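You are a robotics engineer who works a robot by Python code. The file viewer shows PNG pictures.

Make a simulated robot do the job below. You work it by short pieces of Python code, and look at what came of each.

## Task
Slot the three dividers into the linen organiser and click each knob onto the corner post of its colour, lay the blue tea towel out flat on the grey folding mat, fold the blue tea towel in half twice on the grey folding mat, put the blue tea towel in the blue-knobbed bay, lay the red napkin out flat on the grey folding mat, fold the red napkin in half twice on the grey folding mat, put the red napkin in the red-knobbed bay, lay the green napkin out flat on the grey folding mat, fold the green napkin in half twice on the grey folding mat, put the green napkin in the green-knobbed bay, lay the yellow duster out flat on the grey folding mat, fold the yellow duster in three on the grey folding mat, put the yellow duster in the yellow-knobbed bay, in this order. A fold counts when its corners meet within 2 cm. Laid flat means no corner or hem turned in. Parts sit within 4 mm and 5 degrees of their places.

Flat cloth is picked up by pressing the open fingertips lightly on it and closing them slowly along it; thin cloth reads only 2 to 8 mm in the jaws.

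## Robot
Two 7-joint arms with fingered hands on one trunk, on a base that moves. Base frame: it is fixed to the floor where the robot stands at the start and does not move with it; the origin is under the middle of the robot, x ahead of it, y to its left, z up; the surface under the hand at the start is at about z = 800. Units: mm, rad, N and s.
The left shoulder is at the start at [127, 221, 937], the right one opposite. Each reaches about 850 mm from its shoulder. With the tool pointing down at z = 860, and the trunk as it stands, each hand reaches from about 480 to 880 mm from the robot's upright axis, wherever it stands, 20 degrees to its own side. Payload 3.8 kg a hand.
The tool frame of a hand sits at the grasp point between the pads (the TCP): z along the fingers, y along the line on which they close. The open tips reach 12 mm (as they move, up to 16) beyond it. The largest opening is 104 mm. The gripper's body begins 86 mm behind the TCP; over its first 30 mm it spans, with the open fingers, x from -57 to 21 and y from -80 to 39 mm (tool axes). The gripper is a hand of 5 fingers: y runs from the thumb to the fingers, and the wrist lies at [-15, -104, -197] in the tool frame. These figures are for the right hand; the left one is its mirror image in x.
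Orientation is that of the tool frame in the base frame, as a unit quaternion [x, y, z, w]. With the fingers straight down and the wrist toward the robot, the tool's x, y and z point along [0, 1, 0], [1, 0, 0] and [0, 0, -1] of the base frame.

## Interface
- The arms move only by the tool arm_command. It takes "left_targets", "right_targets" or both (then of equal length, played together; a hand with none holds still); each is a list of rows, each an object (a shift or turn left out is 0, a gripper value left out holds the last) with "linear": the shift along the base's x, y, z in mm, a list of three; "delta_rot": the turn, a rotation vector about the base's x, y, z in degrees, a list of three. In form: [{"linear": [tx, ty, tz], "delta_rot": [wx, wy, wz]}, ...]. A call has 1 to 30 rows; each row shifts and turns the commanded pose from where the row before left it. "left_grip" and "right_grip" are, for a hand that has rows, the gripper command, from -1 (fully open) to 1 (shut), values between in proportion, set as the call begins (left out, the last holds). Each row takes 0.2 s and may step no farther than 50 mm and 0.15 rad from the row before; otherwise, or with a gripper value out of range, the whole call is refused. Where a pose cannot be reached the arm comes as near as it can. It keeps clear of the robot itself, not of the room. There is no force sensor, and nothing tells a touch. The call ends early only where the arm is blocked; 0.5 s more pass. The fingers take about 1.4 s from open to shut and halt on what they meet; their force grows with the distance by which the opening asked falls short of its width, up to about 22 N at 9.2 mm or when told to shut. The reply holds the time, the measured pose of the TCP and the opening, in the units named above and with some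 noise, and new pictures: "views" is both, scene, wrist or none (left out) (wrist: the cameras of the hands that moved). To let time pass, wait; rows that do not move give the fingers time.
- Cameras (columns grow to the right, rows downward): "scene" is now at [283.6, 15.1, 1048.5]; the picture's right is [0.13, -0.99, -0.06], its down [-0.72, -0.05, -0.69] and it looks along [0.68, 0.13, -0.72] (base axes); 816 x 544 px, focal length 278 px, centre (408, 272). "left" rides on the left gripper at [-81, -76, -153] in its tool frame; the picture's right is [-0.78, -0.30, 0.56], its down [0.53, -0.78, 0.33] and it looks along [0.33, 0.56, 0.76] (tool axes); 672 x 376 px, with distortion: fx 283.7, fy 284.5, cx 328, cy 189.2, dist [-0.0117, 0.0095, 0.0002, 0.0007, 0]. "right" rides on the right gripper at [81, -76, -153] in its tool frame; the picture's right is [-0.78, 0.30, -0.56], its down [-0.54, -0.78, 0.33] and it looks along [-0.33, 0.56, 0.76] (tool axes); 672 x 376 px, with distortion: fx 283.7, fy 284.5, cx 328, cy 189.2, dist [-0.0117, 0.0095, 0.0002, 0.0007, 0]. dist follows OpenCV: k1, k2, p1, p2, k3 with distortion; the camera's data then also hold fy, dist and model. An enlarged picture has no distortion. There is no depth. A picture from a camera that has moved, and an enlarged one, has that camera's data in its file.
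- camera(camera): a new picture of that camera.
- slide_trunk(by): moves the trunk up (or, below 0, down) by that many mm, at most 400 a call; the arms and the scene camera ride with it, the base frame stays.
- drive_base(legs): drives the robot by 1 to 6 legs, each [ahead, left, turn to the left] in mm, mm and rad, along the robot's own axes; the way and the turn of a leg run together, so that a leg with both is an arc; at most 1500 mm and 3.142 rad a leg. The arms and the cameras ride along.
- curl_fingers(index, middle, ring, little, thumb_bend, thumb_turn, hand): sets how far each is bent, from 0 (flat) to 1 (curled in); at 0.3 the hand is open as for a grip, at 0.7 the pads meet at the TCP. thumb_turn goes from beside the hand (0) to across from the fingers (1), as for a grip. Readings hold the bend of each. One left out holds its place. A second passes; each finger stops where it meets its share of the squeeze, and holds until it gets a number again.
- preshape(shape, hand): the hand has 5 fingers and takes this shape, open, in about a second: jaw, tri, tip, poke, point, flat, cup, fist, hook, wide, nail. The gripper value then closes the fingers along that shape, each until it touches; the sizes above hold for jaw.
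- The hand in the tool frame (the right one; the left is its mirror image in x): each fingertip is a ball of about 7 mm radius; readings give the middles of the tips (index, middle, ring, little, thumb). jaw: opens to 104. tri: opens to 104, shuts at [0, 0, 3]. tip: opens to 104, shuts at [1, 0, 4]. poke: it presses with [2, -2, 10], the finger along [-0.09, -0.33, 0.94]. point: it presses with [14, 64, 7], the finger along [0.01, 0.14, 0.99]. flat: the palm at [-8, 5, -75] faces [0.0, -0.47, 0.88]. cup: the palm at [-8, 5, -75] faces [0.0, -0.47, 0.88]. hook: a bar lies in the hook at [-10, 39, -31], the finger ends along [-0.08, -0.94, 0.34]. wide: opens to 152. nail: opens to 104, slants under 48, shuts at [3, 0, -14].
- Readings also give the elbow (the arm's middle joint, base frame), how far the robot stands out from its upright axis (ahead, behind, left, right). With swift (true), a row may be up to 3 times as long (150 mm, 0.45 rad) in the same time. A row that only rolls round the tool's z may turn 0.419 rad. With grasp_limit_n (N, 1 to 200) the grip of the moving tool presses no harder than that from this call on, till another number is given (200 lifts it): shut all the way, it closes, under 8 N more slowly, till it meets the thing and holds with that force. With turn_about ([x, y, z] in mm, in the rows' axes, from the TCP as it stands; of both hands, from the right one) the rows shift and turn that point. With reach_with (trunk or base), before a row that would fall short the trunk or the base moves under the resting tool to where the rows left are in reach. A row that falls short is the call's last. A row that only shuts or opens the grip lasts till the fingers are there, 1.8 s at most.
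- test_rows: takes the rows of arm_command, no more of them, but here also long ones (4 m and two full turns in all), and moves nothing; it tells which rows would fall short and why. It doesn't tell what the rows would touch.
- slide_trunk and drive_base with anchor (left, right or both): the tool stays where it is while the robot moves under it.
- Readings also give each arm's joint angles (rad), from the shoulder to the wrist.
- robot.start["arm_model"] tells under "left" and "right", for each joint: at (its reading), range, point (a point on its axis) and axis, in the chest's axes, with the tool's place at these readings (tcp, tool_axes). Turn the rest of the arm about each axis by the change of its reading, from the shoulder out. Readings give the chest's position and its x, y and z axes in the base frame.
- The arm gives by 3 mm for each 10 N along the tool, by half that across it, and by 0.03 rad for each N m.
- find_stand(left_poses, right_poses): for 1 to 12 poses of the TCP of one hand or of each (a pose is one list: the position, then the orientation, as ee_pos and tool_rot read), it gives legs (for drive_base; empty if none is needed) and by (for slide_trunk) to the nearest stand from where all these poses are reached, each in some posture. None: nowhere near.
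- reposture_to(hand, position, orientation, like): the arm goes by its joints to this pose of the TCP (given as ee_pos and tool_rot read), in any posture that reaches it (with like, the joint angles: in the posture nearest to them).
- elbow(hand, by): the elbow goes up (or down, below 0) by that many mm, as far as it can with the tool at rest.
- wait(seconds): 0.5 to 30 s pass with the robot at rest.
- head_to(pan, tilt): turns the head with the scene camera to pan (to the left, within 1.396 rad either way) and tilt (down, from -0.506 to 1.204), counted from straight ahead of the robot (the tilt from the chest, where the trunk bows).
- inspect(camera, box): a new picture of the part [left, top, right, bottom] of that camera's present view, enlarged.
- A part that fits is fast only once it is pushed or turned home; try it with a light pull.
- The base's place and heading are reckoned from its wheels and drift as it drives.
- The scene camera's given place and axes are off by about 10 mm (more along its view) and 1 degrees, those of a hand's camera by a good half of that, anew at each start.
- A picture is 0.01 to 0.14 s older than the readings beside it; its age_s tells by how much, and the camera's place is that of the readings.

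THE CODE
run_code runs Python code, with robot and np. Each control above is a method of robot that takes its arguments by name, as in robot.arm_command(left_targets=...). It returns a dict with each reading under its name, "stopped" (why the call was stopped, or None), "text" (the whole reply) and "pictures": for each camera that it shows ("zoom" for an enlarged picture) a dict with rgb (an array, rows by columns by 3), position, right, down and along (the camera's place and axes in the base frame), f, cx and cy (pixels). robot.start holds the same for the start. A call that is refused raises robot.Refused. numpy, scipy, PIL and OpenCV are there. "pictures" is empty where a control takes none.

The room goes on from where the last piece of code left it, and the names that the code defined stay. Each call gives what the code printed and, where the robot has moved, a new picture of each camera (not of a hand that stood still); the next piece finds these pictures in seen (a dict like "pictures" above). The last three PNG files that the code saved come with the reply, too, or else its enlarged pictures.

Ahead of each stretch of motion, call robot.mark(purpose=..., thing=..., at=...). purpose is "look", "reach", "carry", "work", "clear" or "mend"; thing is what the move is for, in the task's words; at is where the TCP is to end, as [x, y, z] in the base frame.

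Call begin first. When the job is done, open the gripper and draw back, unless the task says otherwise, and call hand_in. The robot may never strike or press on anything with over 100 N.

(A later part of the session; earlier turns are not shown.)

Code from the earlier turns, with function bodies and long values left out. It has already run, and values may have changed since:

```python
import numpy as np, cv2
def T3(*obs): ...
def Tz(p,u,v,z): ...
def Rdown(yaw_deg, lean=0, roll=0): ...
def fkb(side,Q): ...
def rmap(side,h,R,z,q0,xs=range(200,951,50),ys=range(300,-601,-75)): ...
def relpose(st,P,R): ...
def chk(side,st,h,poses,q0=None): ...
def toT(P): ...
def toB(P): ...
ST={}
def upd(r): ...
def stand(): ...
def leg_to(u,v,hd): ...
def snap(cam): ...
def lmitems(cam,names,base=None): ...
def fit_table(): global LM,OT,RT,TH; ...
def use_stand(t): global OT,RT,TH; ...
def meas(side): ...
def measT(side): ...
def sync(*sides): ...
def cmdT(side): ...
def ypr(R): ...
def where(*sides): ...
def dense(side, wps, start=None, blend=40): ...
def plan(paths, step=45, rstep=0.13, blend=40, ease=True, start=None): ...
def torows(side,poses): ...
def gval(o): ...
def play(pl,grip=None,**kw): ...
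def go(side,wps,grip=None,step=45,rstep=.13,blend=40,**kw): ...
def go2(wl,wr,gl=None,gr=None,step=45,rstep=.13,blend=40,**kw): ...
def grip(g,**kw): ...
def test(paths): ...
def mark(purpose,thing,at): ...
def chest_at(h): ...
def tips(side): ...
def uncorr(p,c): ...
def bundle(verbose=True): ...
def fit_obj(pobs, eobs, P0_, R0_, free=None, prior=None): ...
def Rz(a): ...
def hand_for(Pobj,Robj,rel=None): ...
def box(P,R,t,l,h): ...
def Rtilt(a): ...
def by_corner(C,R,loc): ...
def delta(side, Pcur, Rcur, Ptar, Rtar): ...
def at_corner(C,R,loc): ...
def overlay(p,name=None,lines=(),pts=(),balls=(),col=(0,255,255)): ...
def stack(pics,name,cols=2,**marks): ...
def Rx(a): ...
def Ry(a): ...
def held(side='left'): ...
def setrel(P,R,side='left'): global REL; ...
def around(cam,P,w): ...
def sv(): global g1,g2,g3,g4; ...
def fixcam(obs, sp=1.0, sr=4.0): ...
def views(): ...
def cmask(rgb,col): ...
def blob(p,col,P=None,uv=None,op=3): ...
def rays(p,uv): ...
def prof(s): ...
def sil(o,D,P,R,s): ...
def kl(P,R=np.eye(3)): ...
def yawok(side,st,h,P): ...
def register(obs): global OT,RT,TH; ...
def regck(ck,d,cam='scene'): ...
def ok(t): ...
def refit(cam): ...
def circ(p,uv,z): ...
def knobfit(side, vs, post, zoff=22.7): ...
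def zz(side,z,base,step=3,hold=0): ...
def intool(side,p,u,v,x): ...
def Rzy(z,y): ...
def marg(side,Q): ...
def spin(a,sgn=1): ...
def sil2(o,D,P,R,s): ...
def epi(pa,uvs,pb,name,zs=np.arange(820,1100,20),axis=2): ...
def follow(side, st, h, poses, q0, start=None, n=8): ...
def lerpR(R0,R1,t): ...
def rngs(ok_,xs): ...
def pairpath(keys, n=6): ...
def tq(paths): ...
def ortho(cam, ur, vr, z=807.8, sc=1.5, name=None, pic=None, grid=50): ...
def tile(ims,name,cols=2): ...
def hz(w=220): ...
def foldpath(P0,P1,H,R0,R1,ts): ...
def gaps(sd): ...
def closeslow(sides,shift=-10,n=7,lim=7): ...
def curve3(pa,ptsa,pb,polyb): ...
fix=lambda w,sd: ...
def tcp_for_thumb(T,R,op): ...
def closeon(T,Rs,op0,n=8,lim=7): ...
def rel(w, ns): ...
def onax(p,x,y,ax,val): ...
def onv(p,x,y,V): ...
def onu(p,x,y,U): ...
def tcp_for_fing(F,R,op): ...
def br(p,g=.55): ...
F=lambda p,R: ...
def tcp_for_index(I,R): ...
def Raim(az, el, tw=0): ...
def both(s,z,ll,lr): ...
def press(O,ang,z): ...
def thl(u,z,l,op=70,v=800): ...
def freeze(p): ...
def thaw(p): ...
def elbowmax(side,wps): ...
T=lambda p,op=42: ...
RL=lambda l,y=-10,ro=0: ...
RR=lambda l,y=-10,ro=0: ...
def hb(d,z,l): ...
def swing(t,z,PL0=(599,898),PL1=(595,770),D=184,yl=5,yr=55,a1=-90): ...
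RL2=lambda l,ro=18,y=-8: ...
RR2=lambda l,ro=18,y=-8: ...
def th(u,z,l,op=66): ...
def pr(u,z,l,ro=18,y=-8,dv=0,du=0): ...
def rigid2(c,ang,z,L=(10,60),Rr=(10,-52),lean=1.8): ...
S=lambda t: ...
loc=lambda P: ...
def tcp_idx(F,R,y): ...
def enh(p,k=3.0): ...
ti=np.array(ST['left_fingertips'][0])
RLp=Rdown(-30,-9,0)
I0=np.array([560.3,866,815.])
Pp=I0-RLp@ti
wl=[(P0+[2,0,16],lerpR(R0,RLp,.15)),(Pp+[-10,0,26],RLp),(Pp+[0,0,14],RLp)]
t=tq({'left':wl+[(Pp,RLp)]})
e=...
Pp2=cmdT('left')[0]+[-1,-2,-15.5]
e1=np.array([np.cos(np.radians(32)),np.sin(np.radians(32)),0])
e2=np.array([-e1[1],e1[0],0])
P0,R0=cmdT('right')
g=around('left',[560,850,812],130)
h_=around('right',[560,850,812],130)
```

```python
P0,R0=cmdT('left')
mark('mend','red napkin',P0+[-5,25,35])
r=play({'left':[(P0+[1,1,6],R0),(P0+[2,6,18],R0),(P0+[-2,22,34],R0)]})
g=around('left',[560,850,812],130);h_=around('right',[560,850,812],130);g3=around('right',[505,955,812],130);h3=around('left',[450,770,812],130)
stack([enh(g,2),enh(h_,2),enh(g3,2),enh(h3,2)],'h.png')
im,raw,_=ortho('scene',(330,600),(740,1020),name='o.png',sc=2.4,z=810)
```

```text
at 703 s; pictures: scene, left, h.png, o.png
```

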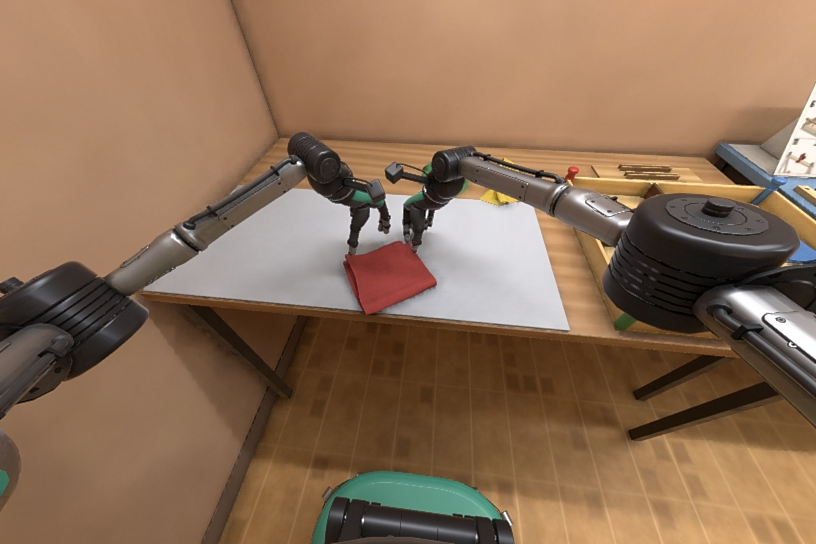

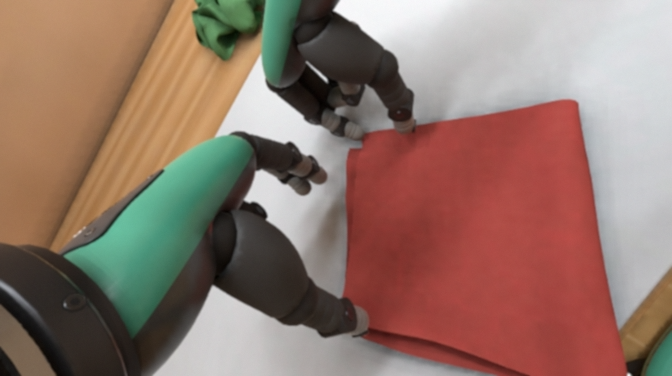

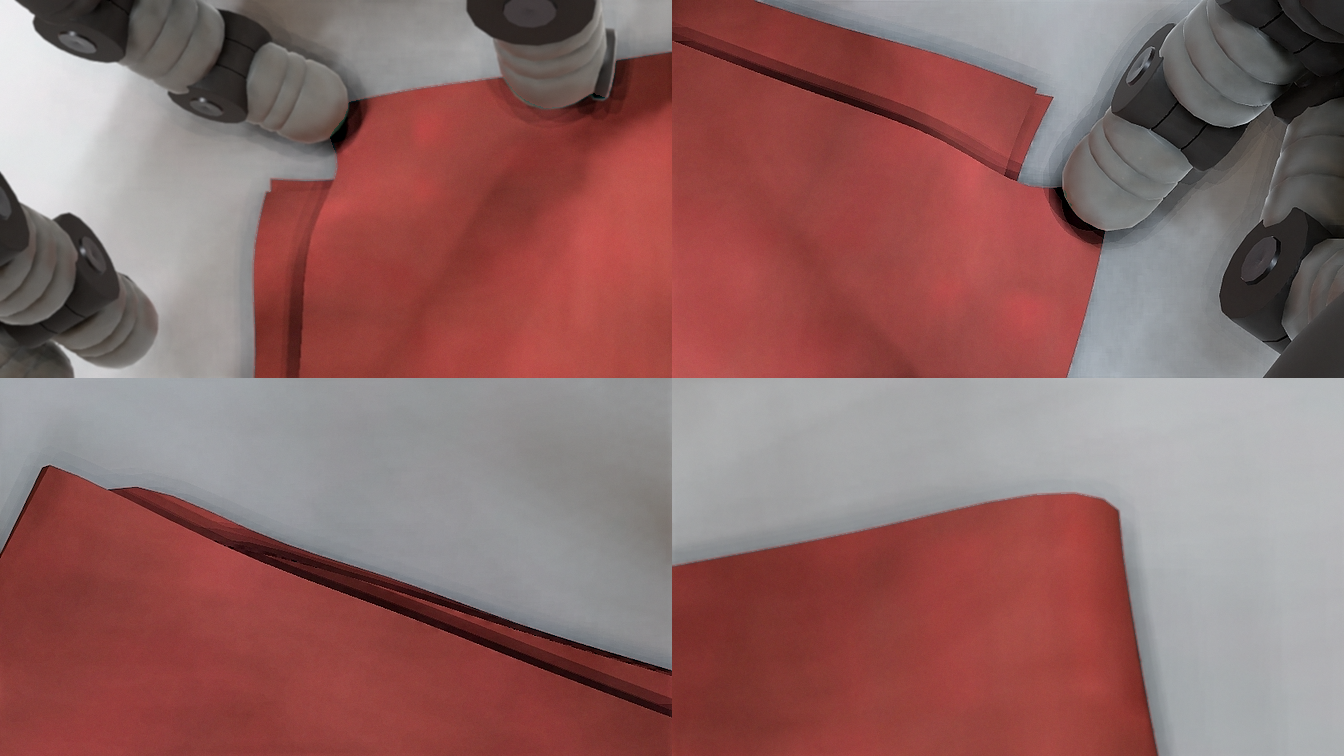

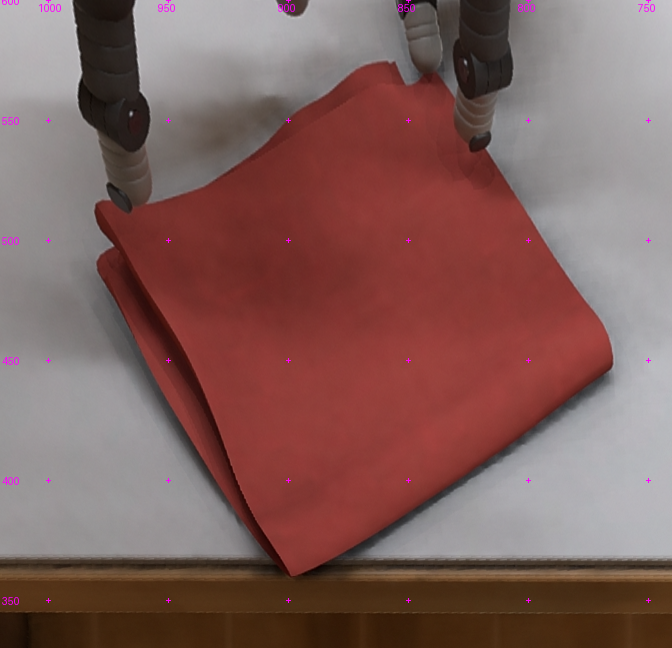

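```python
P0,R0=cmdT('right')
pl=[(P0+a_*e1+b_*e2+[0,0,c_],R0) for a_,b_,c_ in [(1.5,3,1.2),(3,6,3),(4,9,4.8),(5,12,6),(6,15,7),(7,18,8),(8,21,10),(8,22,16),(6,20,28)]]
mark('mend','red napkin',pl[-1][0])
r=play({'right':pl})
g=around('left',[560,850,812],130);h_=around('right',[560,850,812],130)
stack([enh(g,2),enh(h_,2)],'h.png')
im,raw,_=ortho('scene',(330,600),(740,1020),name='o.png',sc=2.4,z=810)
```

```text
at 705 s; pictures: scene, right, h.png, o.png
```

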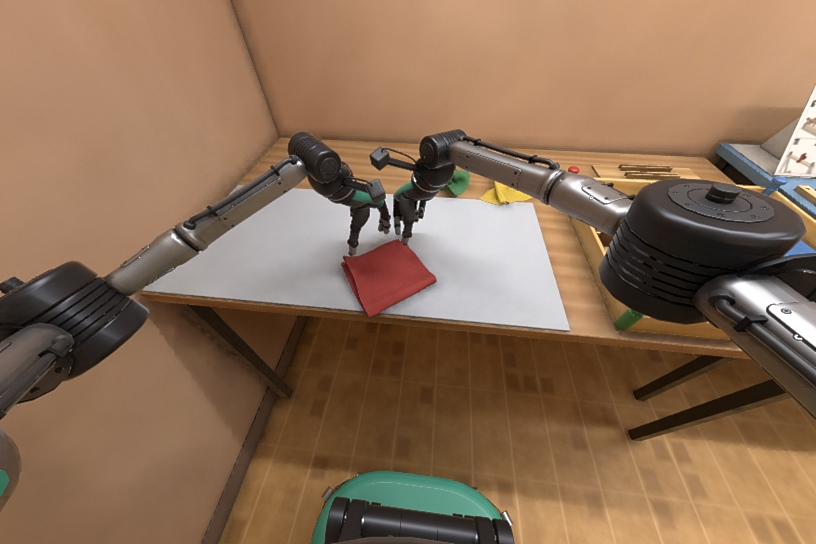

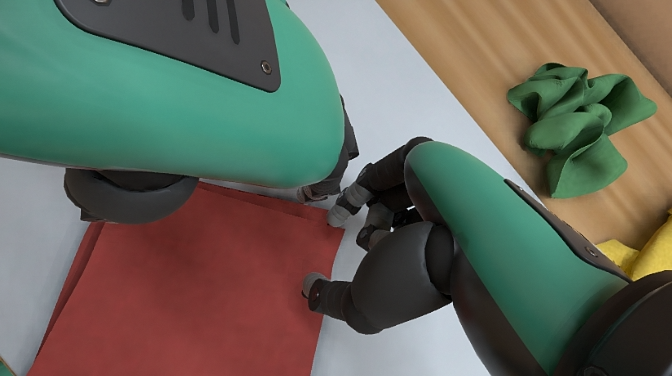

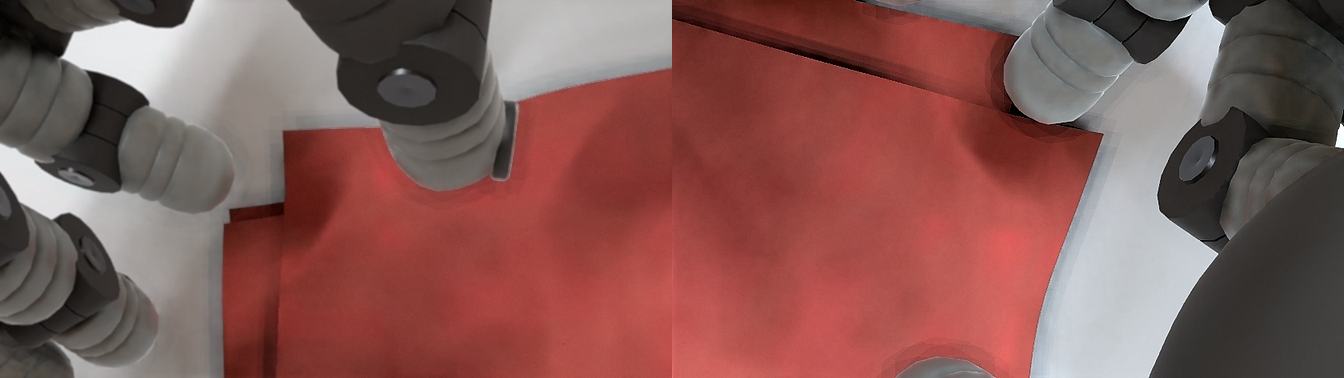

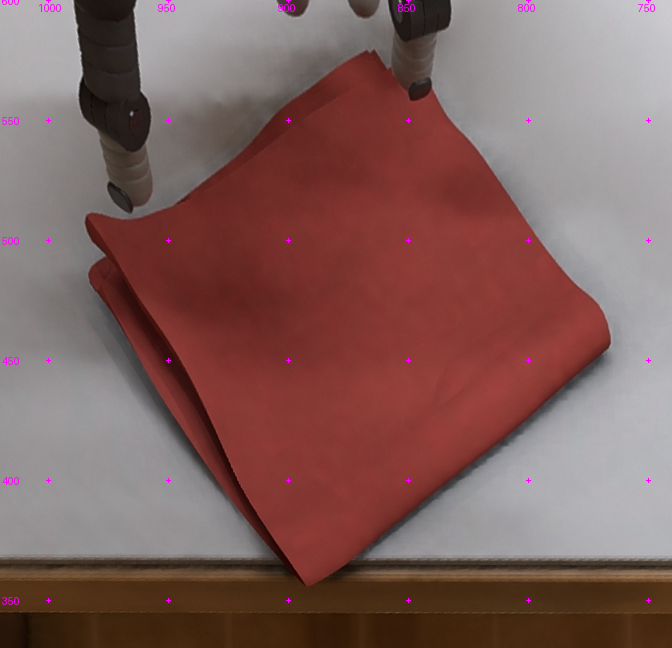

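```python
rg=lambda c,a,z:rigid2(c,a,z,L=(8,50),Rr=(8,-52))
c0=(468.6,875.4)
K=[rg(c0,37,858)]
Pl,Rl=cmdT('left');Pr,Rr=cmdT('right')
wl=[(Pl+[-25,5,8],lerpR(Rl,K[0][0][1],.3)),K[0][0]];wr=[(Pr+[-15,-8,10],lerpR(Rr,K[0][1][1],.3)),K[0][1]]
K2=[rg(c0,37,819),rg((446,852),18,819),rg((423.5,828),0,819)]
t=tq({'left':wl+[k[0] for k in K2],'right':wr+[k[1] for k in K2]});print(t)
if t.startswith('every'):
    mark('mend','red napkin',K2[0][0][0])
    r=go2(wl,wr,step=30,blend=15)
    r=upd(robot.preshape(shape='tri',hand='right'))
    K=[rg(c0,37,z) for z in (845,833,825,820.5,819)]
    r=play({'left':[k[0] for k in K],'right':[k[1] for k in K]},{'right':90})
    print(toT(tips('left'))[[0,1,4]],toT(tips('right'))[[0,1,4]])
    g=around('left',[500,870,812],300);h_=around('right',[500,870,812],300)
    stack([enh(g,1.5),enh(h_,1.5)],'h.png')
    im,raw,_=ortho('scene',(330,600),(740,1020),name='o.png',sc=2.4,z=810)
```

```text
every row is in reach
[[496.09 941.82 820.79]
 [487.92 955.43 816.55]
 [401.9  894.52 817.64]] [[537.78 881.85 820.32]
 [548.01 870.13 815.33]
 [467.45 802.38 816.06]]
at 710 s; pictures: scene, right, left, h.png, o.png
```

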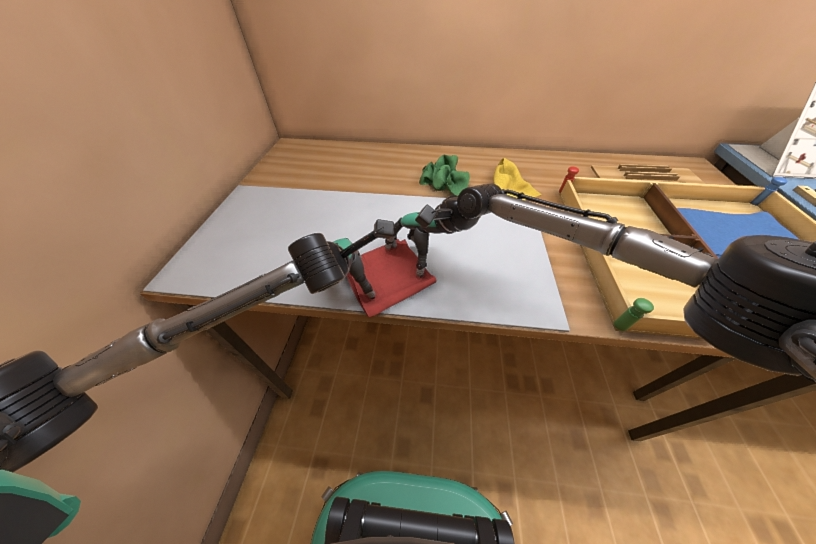

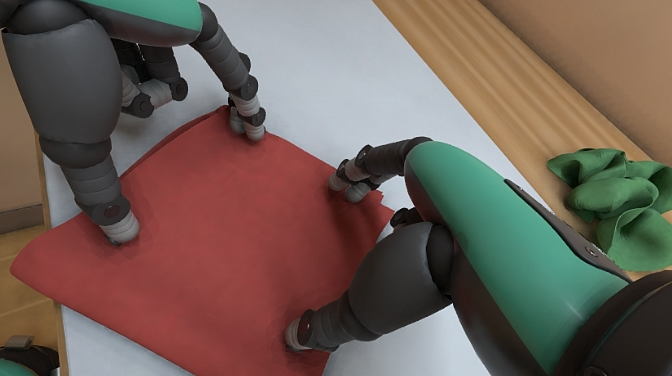

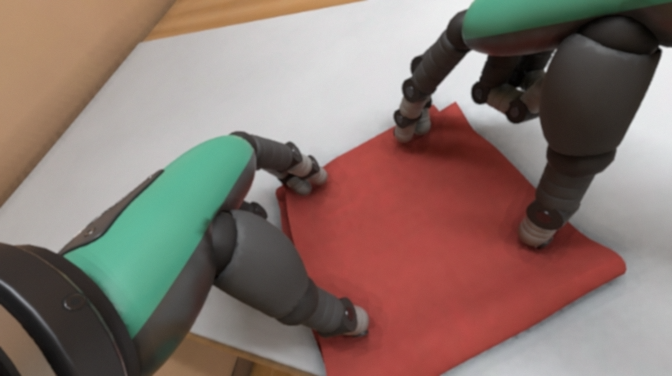

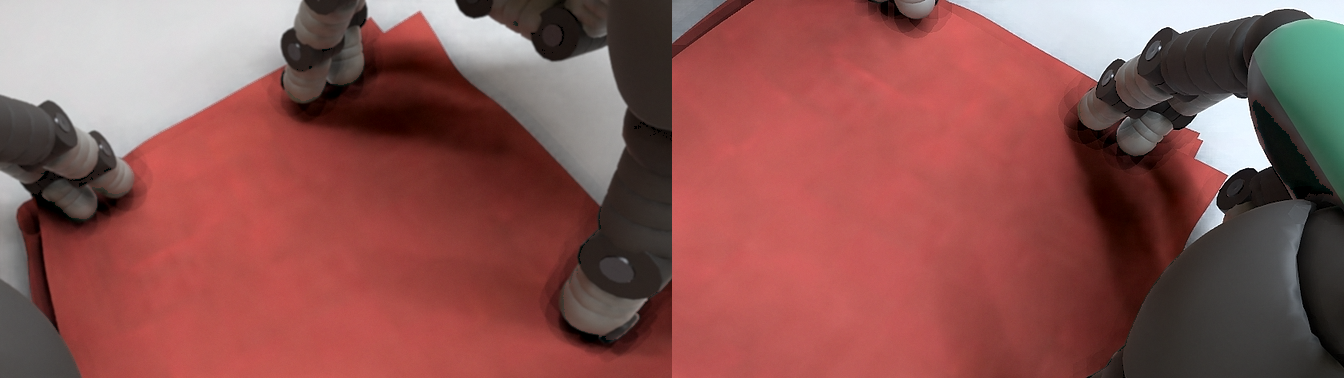

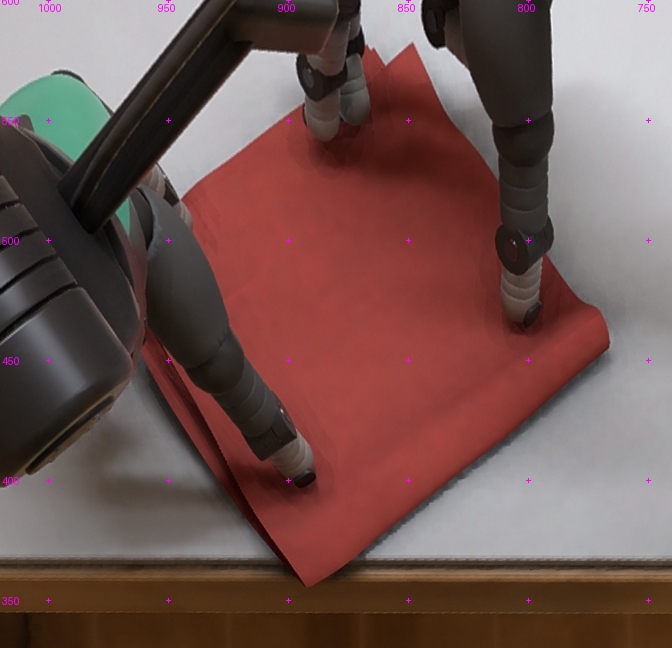

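```python
n=12
K=[rg(np.array(c0)*(1-S(t))+np.array([423.5,828])*S(t),37*(1-S(t)),818.4) for t in np.linspace(0,1,n+1)[1:]]
mark('work','red napkin',K[-1][0][0])
r=play({'left':[k[0] for k in K],'right':[k[1] for k in K]})
print(toT(tips('left'))[[0,1,4]],toT(tips('right'))[[0,1,4]])
stack([enh(around('left',[420,830,812],330),1.5),enh(around('right',[420,830,812],330),1.5)],'h.png')
im,raw,_=ortho('scene',(300,560),(690,970),name='o.png',sc=2.2,z=812)
```

```text
[[482.88 867.13 820.27]
 [484.16 883.43 815.24]
 [379.02 884.97 816.75]] [[481.99 793.36 822.43]
 [483.2  777.87 817.34]
 [378.13 771.59 818.01]]
at 713 s; pictures: scene, right, left, h.png, o.png
```

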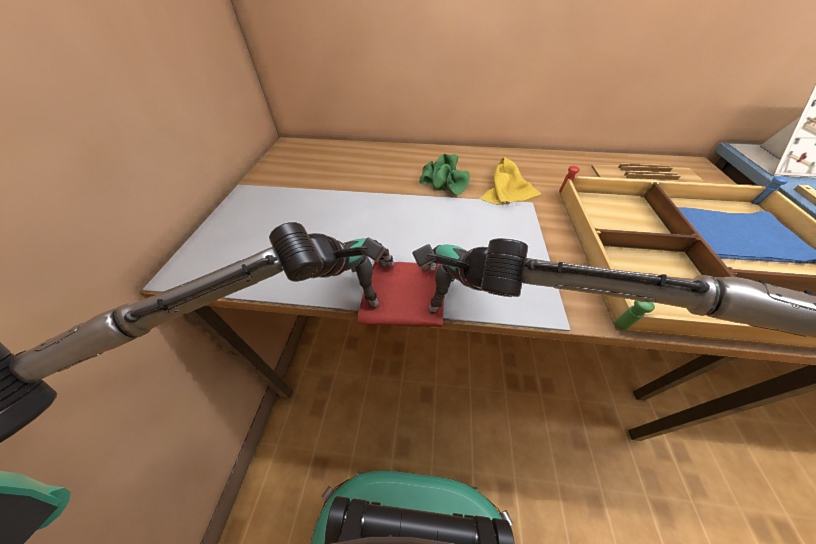

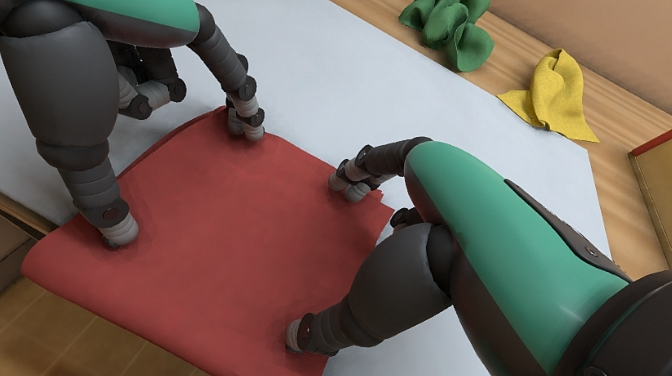

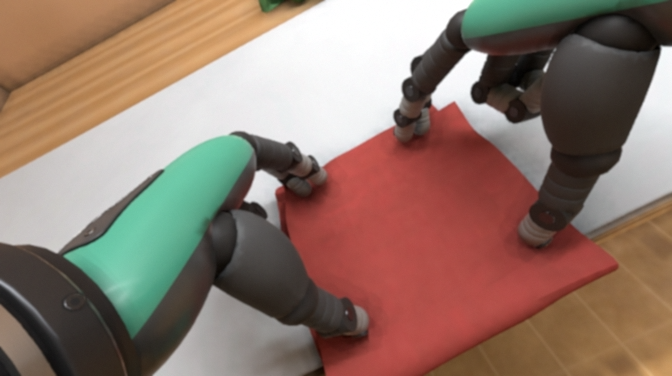

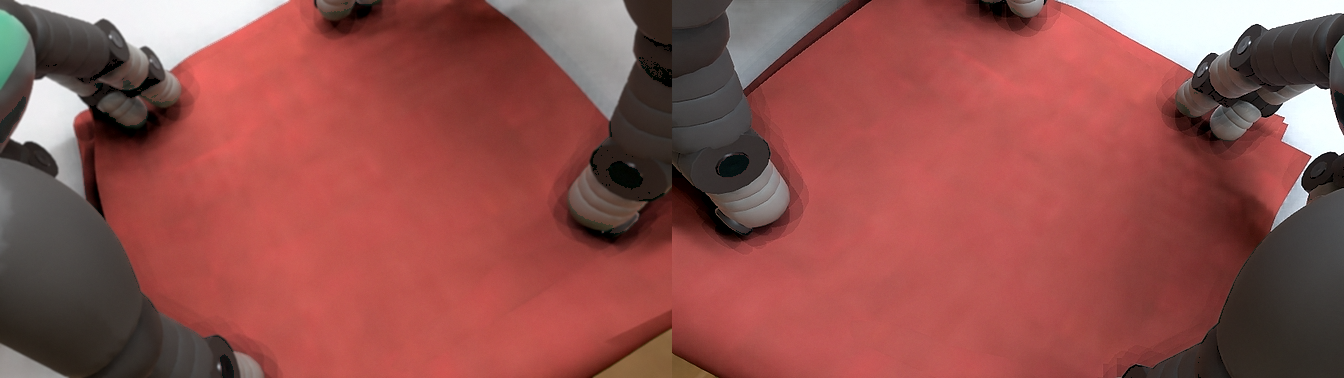

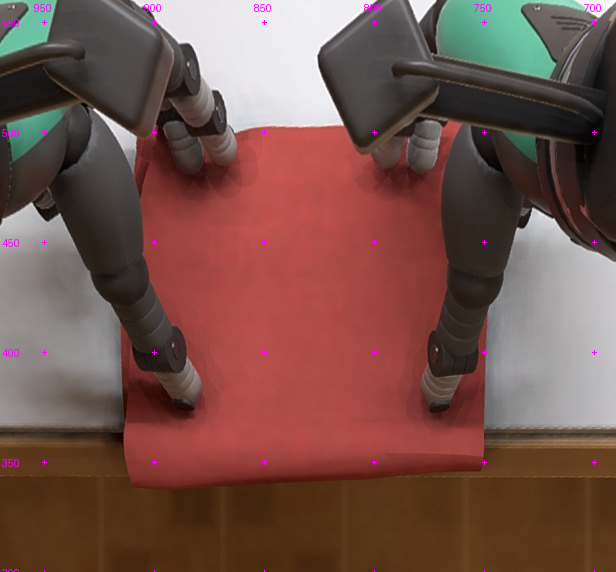

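```python
vl,vr=886,774
op=76
K=[th(378,842,4,op),th(335,848,24,op),th(312,815,38,op),th(320,780,42,op),th(349,778,42,op)]
K2=[th(350,798,38,op),th(352,812,33,op),th(360,820,28,op)]
Pl,Rl=cmdT('left');Pr,Rr=cmdT('right')
wl=[(Pl+[0,0,14],Rl)]+[k[0] for k in K];wr=[(Pr+[0,0,14],Rr)]+[k[1] for k in K]
t=tq({'left':wl+[k[0] for k in K2],'right':wr+[k[1] for k in K2]});print(t)
if t.startswith('every'):
    mark('reach','red napkin',K2[-1][0][0])
    r=play({'left':wl[:1],'right':wr[:1]})
    r=go2(wl[1:],wr[1:],gl=op,gr=op,step=28,blend=14)
    print(toT(tips('left'))[[0,1,4]],toT(tips('right'))[[0,1,4]])
    stack([enh(around('left',[360,850,812],300),1.5),enh(around('right',[360,810,812],300),1.5)],'h.png')
    im,raw,_=ortho('scene',(300,560),(690,970),name='o.png',sc=2.2,z=812)
```

```text
every row is in reach
[[413.34 871.07 840.68]
 [419.25 888.46 835.83]
 [347.82 885.53 778.98]] [[413.12 791.39 839.43]
 [419.75 775.41 835.62]
 [349.15 772.64 776.9 ]]
at 716 s; pictures: scene, right, left, h.png, o.png
```

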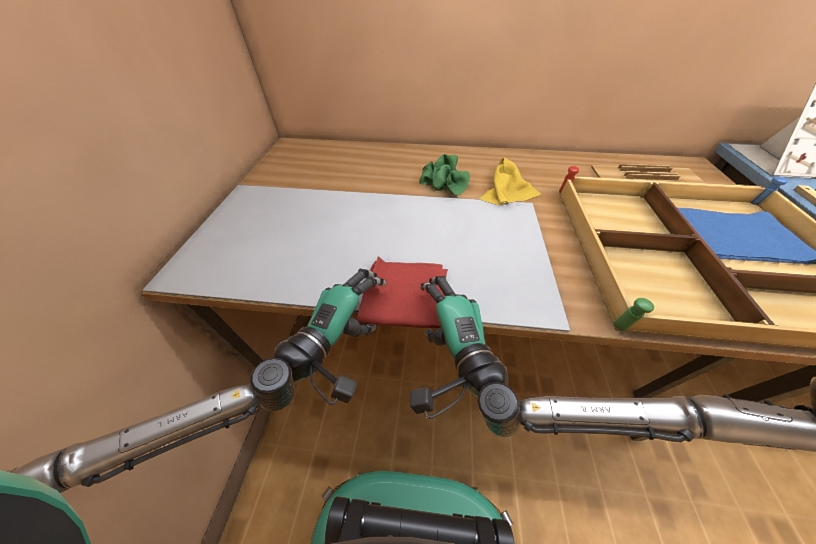

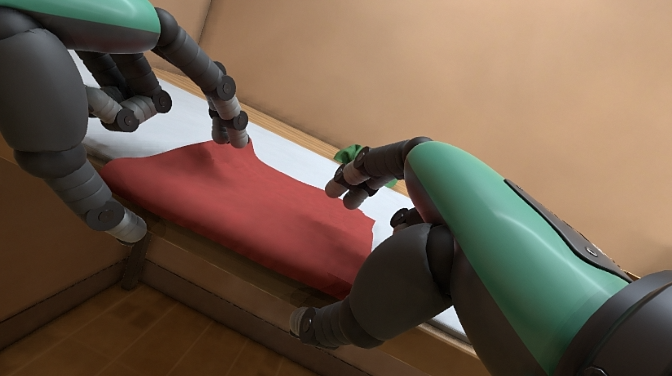

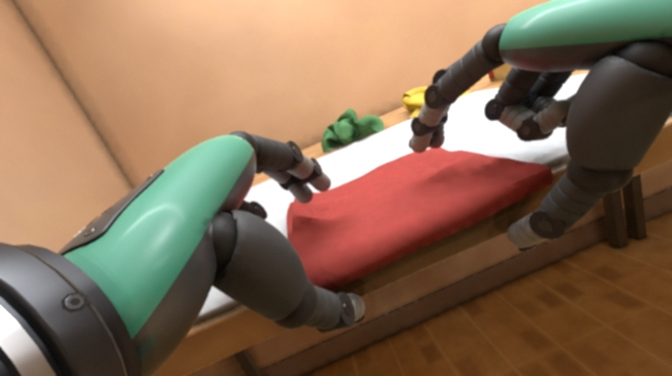

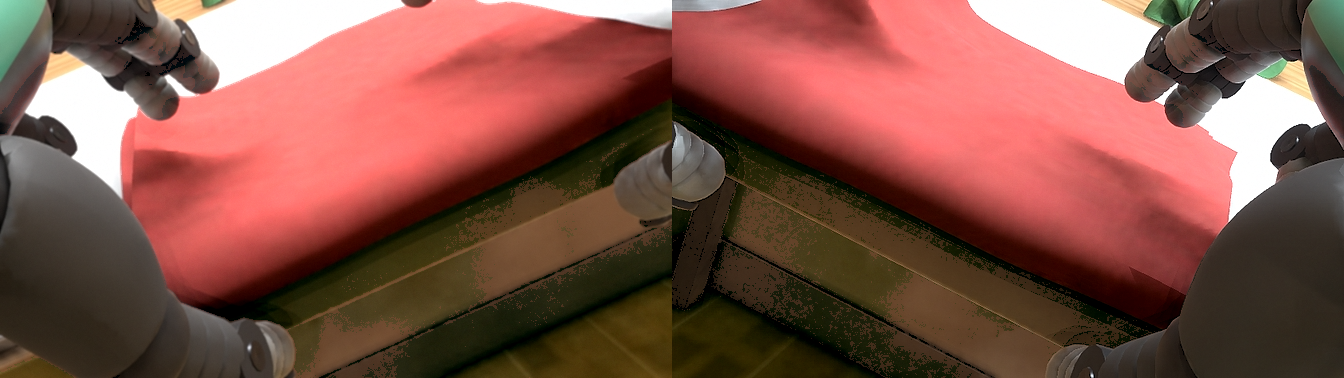

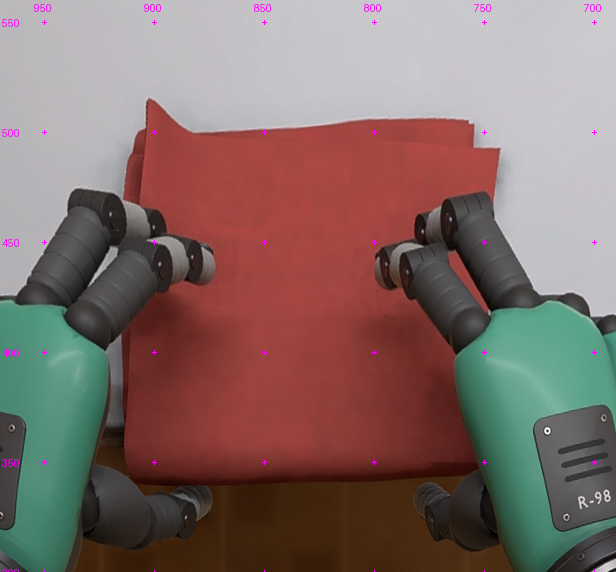

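```python
K2=[th(351.5,786,41,op),th(351.5,798,38,op),th(353,812,33,op),th(360,820,28,op)]
r=go2([k[0] for k in K2],[k[1] for k in K2],step=9,blend=4)
print(toT(tips('left'))[[0,1,4]],toT(tips('right'))[[0,1,4]])
stack([around('left',[360,865,820],200),around('right',[360,795,820],200)],'h.png')
im,raw,_=ortho('scene',(300,560),(690,970),name='o.png',sc=2.2,z=812)
```

```text
[[437.17 869.58 863.46]
 [441.69 887.19 857.93]
 [358.5  885.52 820.24]] [[436.69 795.52 864.95]
 [442.26 779.42 860.11]
 [359.51 775.18 820.42]]
at 718 s; pictures: scene, right, left, h.png, o.png
```

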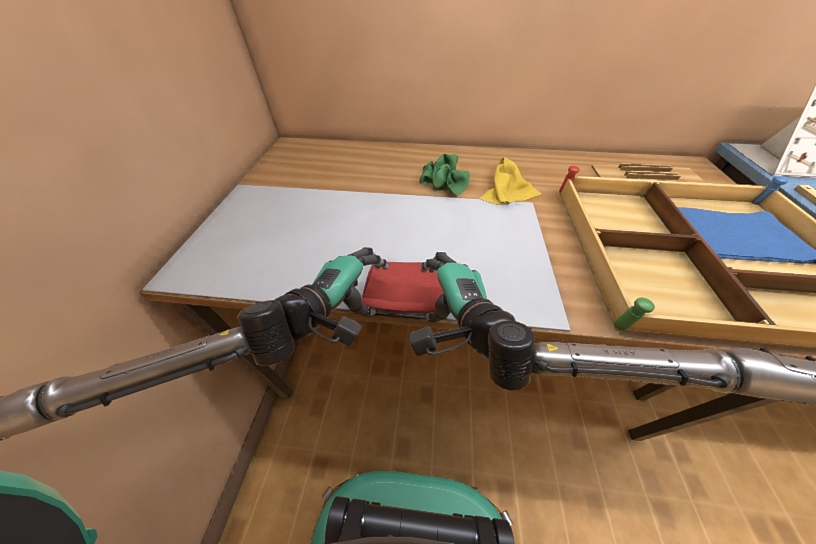

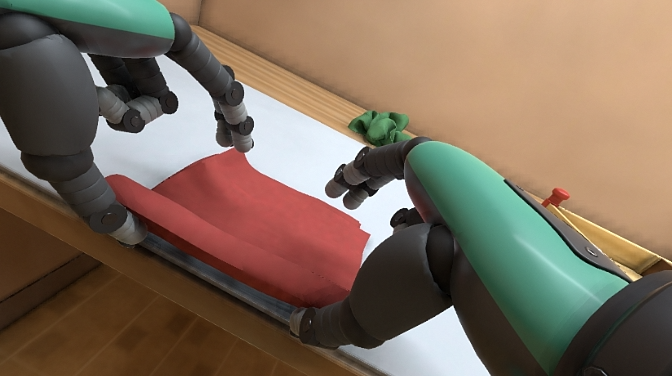

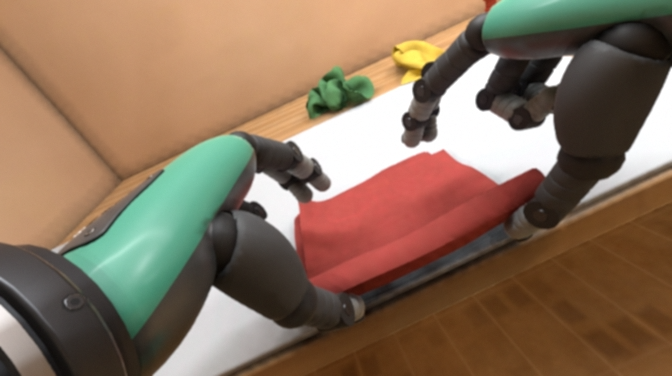

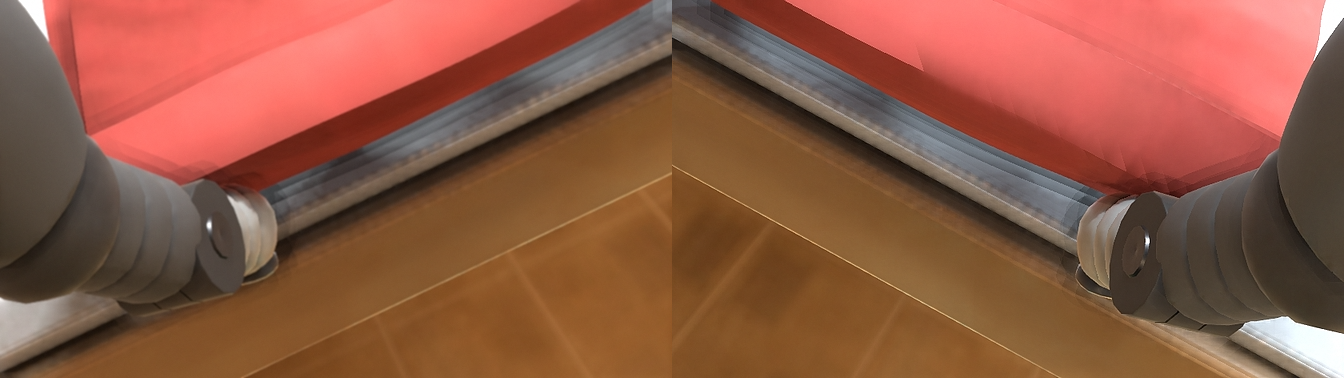

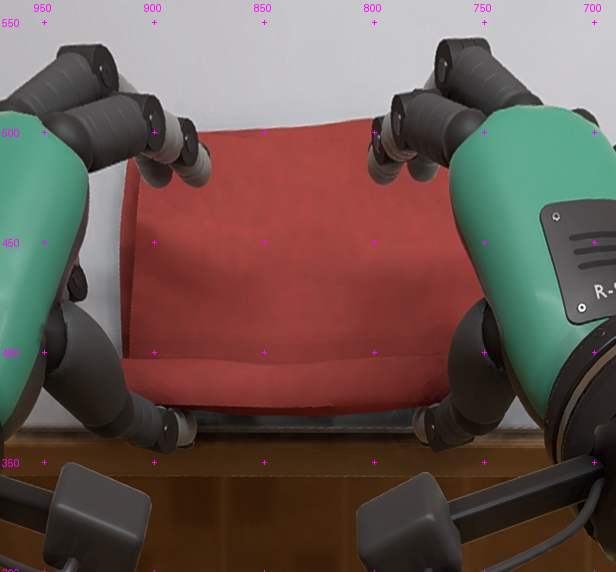

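```python
r=closeon({'left':[367,886,821],'right':[367,774,821]},{'left':RL2(27),'right':RR2(27)},76,n=9,lim=12)
r=play({s:[cmdT(s)]*3 for s in ('left','right')})
print(gaps('left'),gaps('right'),cmdT('left')[0])
stack([around('left',[370,830,820],300),around('right',[370,830,820],300)],'h.png')
im,raw,_=ortho('scene',(300,560),(690,970),name='o.png',sc=2.2,z=812)
```

```text
[16.3 20.8] [18.1 17.2] [372.58 886.06 826.69]
at 722 s; pictures: scene, right, left, h.png, o.png
```

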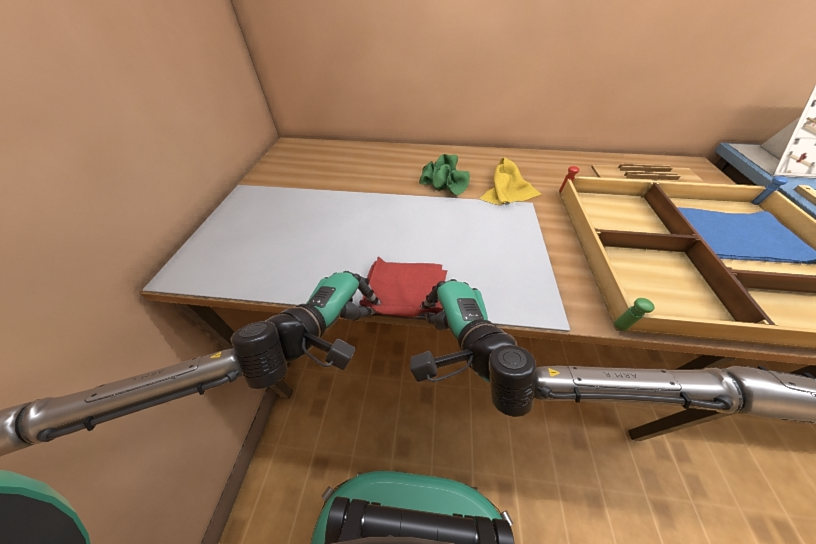

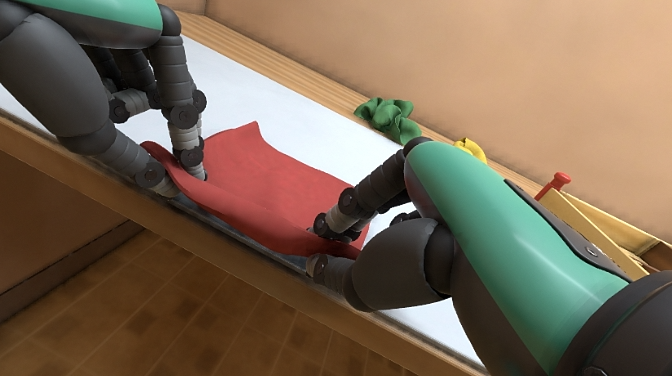

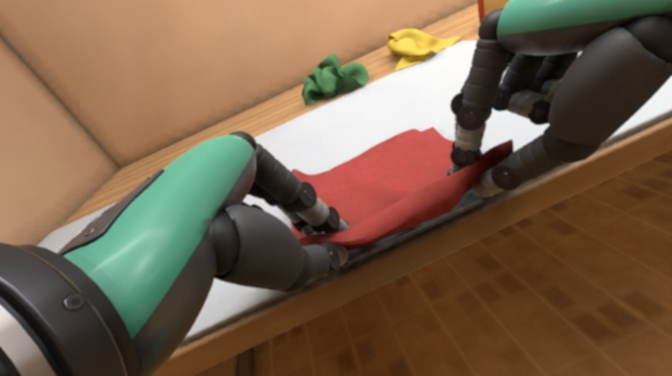

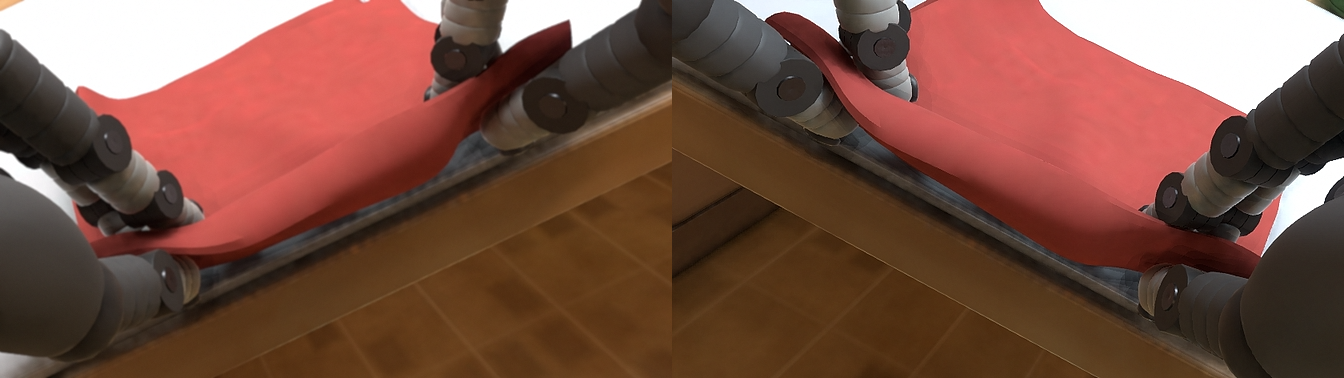

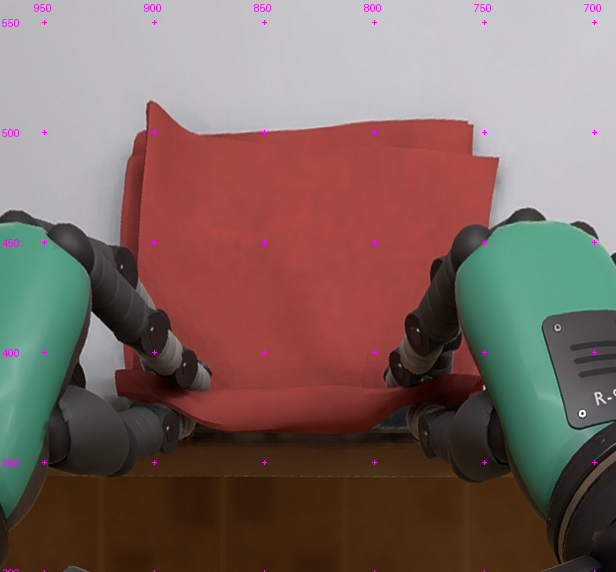

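```python
K=[pr(395,865,24),pr(440,925,15),pr(480,985,6),pr(490,1030,2)]
mark('carry','red napkin',K[-1][0][0])
r=go2([k[0] for k in K],[k[1] for k in K],step=25)
print(gaps('left'),gaps('right'))
e=around('scene',[490,830,950],240)
stack([enh(e,2)],'s.png',cols=1)
stack([enh(around('left',[490,800,900],260),2),enh(around('right',[490,830,900],260),2)],'h.png')
```

```text
[16.4 19.4] [17.  18.9]
at 726 s; pictures: scene, right, left, s.png, h.png
```

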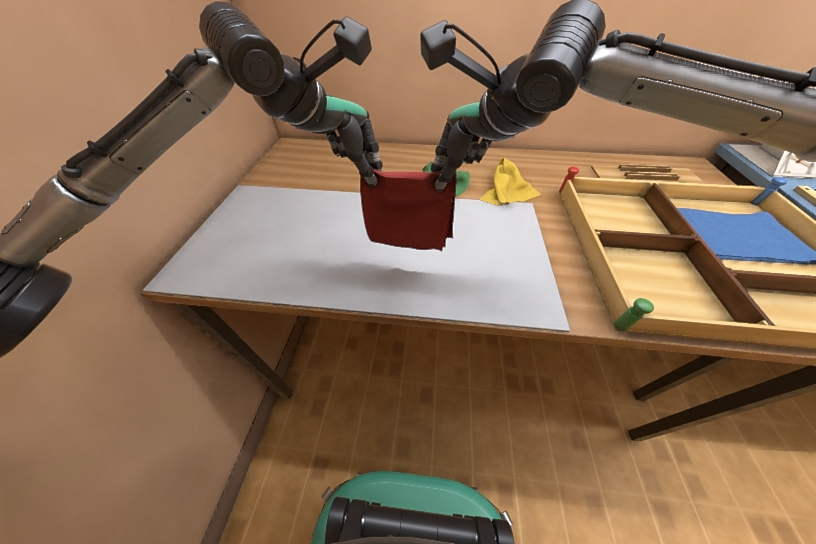

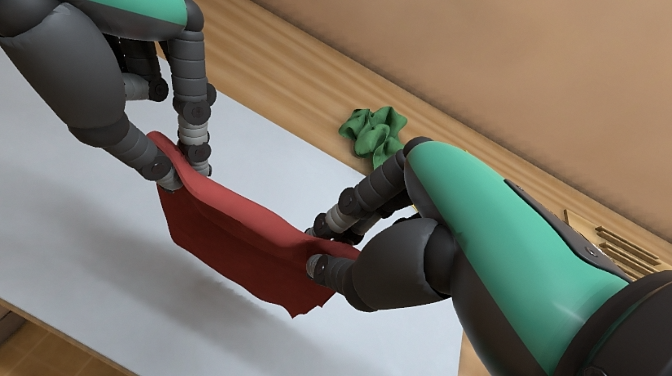

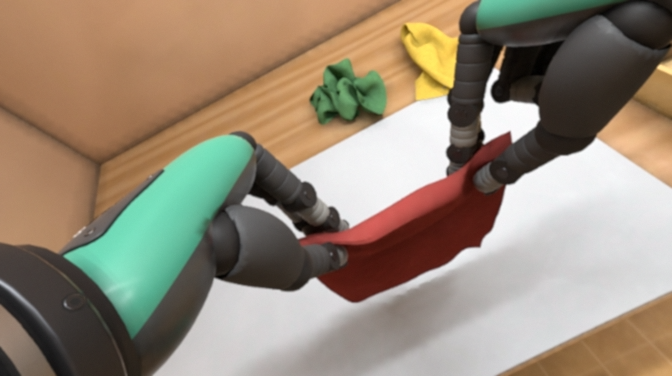

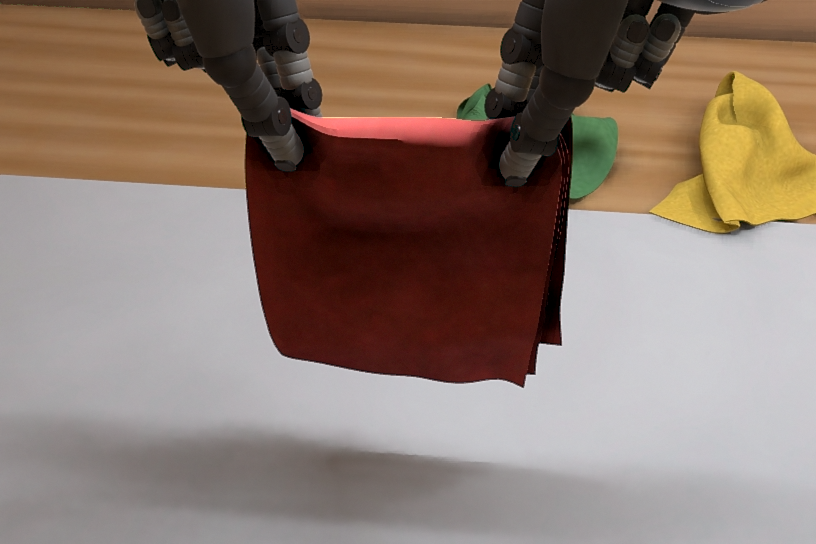

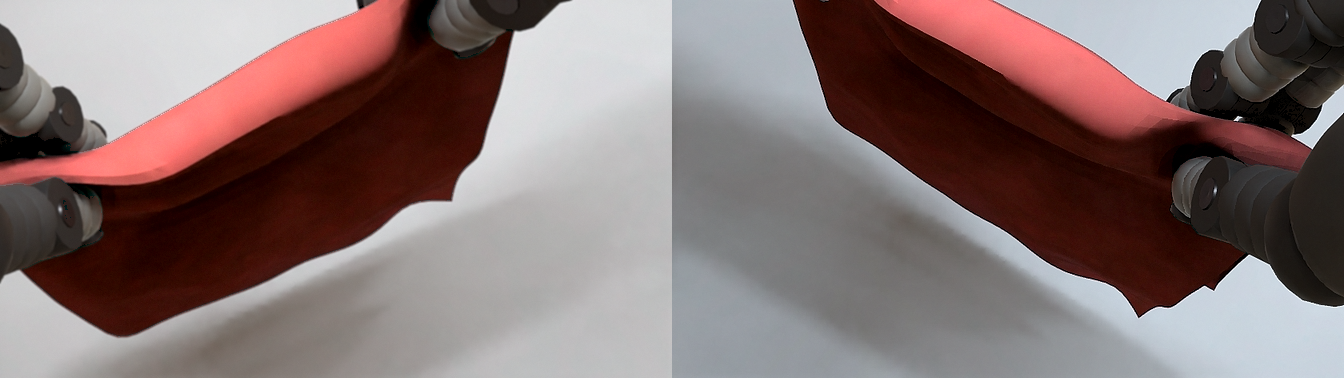

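```python
h_=around('right',[500,765,885],100);g=around('left',[500,765,885],100);e=around('scene',[500,765,890],70)
stack([br(h_,.6) if False else h_,g],'h.png');stack([enh(e,2.5)],'s.png',cols=1)
```

```text
at 727 s; pictures: h.png, s.png
```

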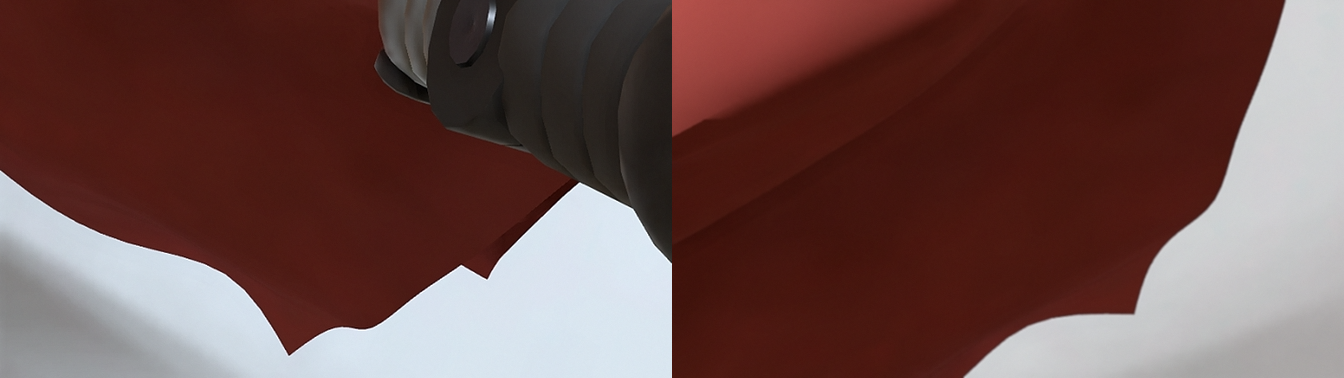

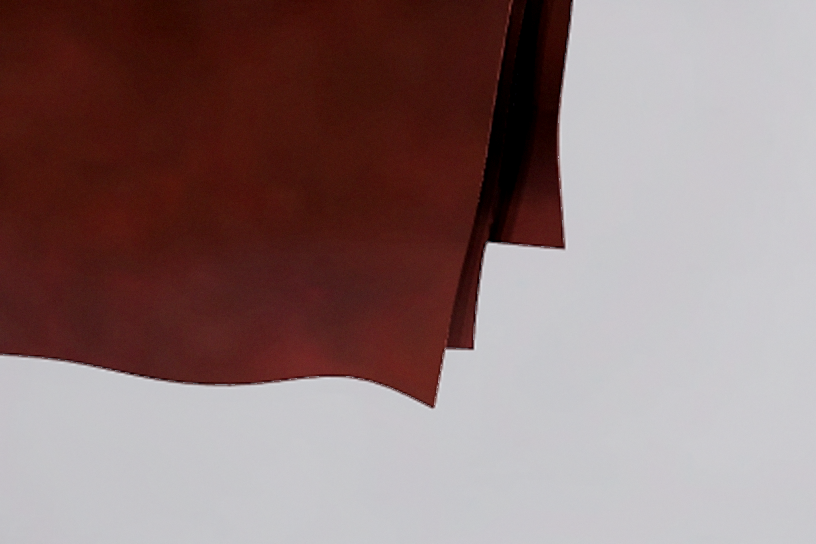

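```python
print('4',T3((h_,289,355),(g,1135-672,314),(e,434,407)))
print('x',T3((h_,487,279),(e,565,248)),T3((h_,487,279),(e,473,349)))
for U in (488,495,505,515): print(U,onu(e,473,349,U),onu(e,565,248,U))
print(toT(np.array(e['position'])))
```

```text
4 (array([474.77, 760.81, 884.32]), [0.4, 0.0, 0.4])
x (array([493.16, 741.44, 905.63]), [0.4, 0.4]) (array([499.27, 745.32, 878.23]), [9.4, 9.4])
488 [488.   755.04 885.65] [488.   742.31 910.2 ]
495 [495.   754.54 878.89] [495.   741.59 903.86]
505 [505.   753.82 869.23] [505.   740.55 894.81]
515 [515.   753.11 859.57] [515.   739.52 885.76]
[  84.51  784.03 1275.37]
at 727 s; pictures: none, as the robot has not moved
```

```python
for l in (-30,-45,-60):
    K=[pr(510,1000,l),pr(500,940,l),pr(440,870,l),pr(400,852,l)]
    print(l,tq({'left':[k[0] for k in K],'right':[k[1] for k in K]}))
```

```text
-30 every row is in reach
-45 every row is in reach
-60 left hand would fall short: row 1, 2 (row 1: the arm is stretched; short by 5.0 mm and 0.122 rad; another posture of the arm reaches the last pose; with reach_with the ro
at 727 s; pictures: scene
```

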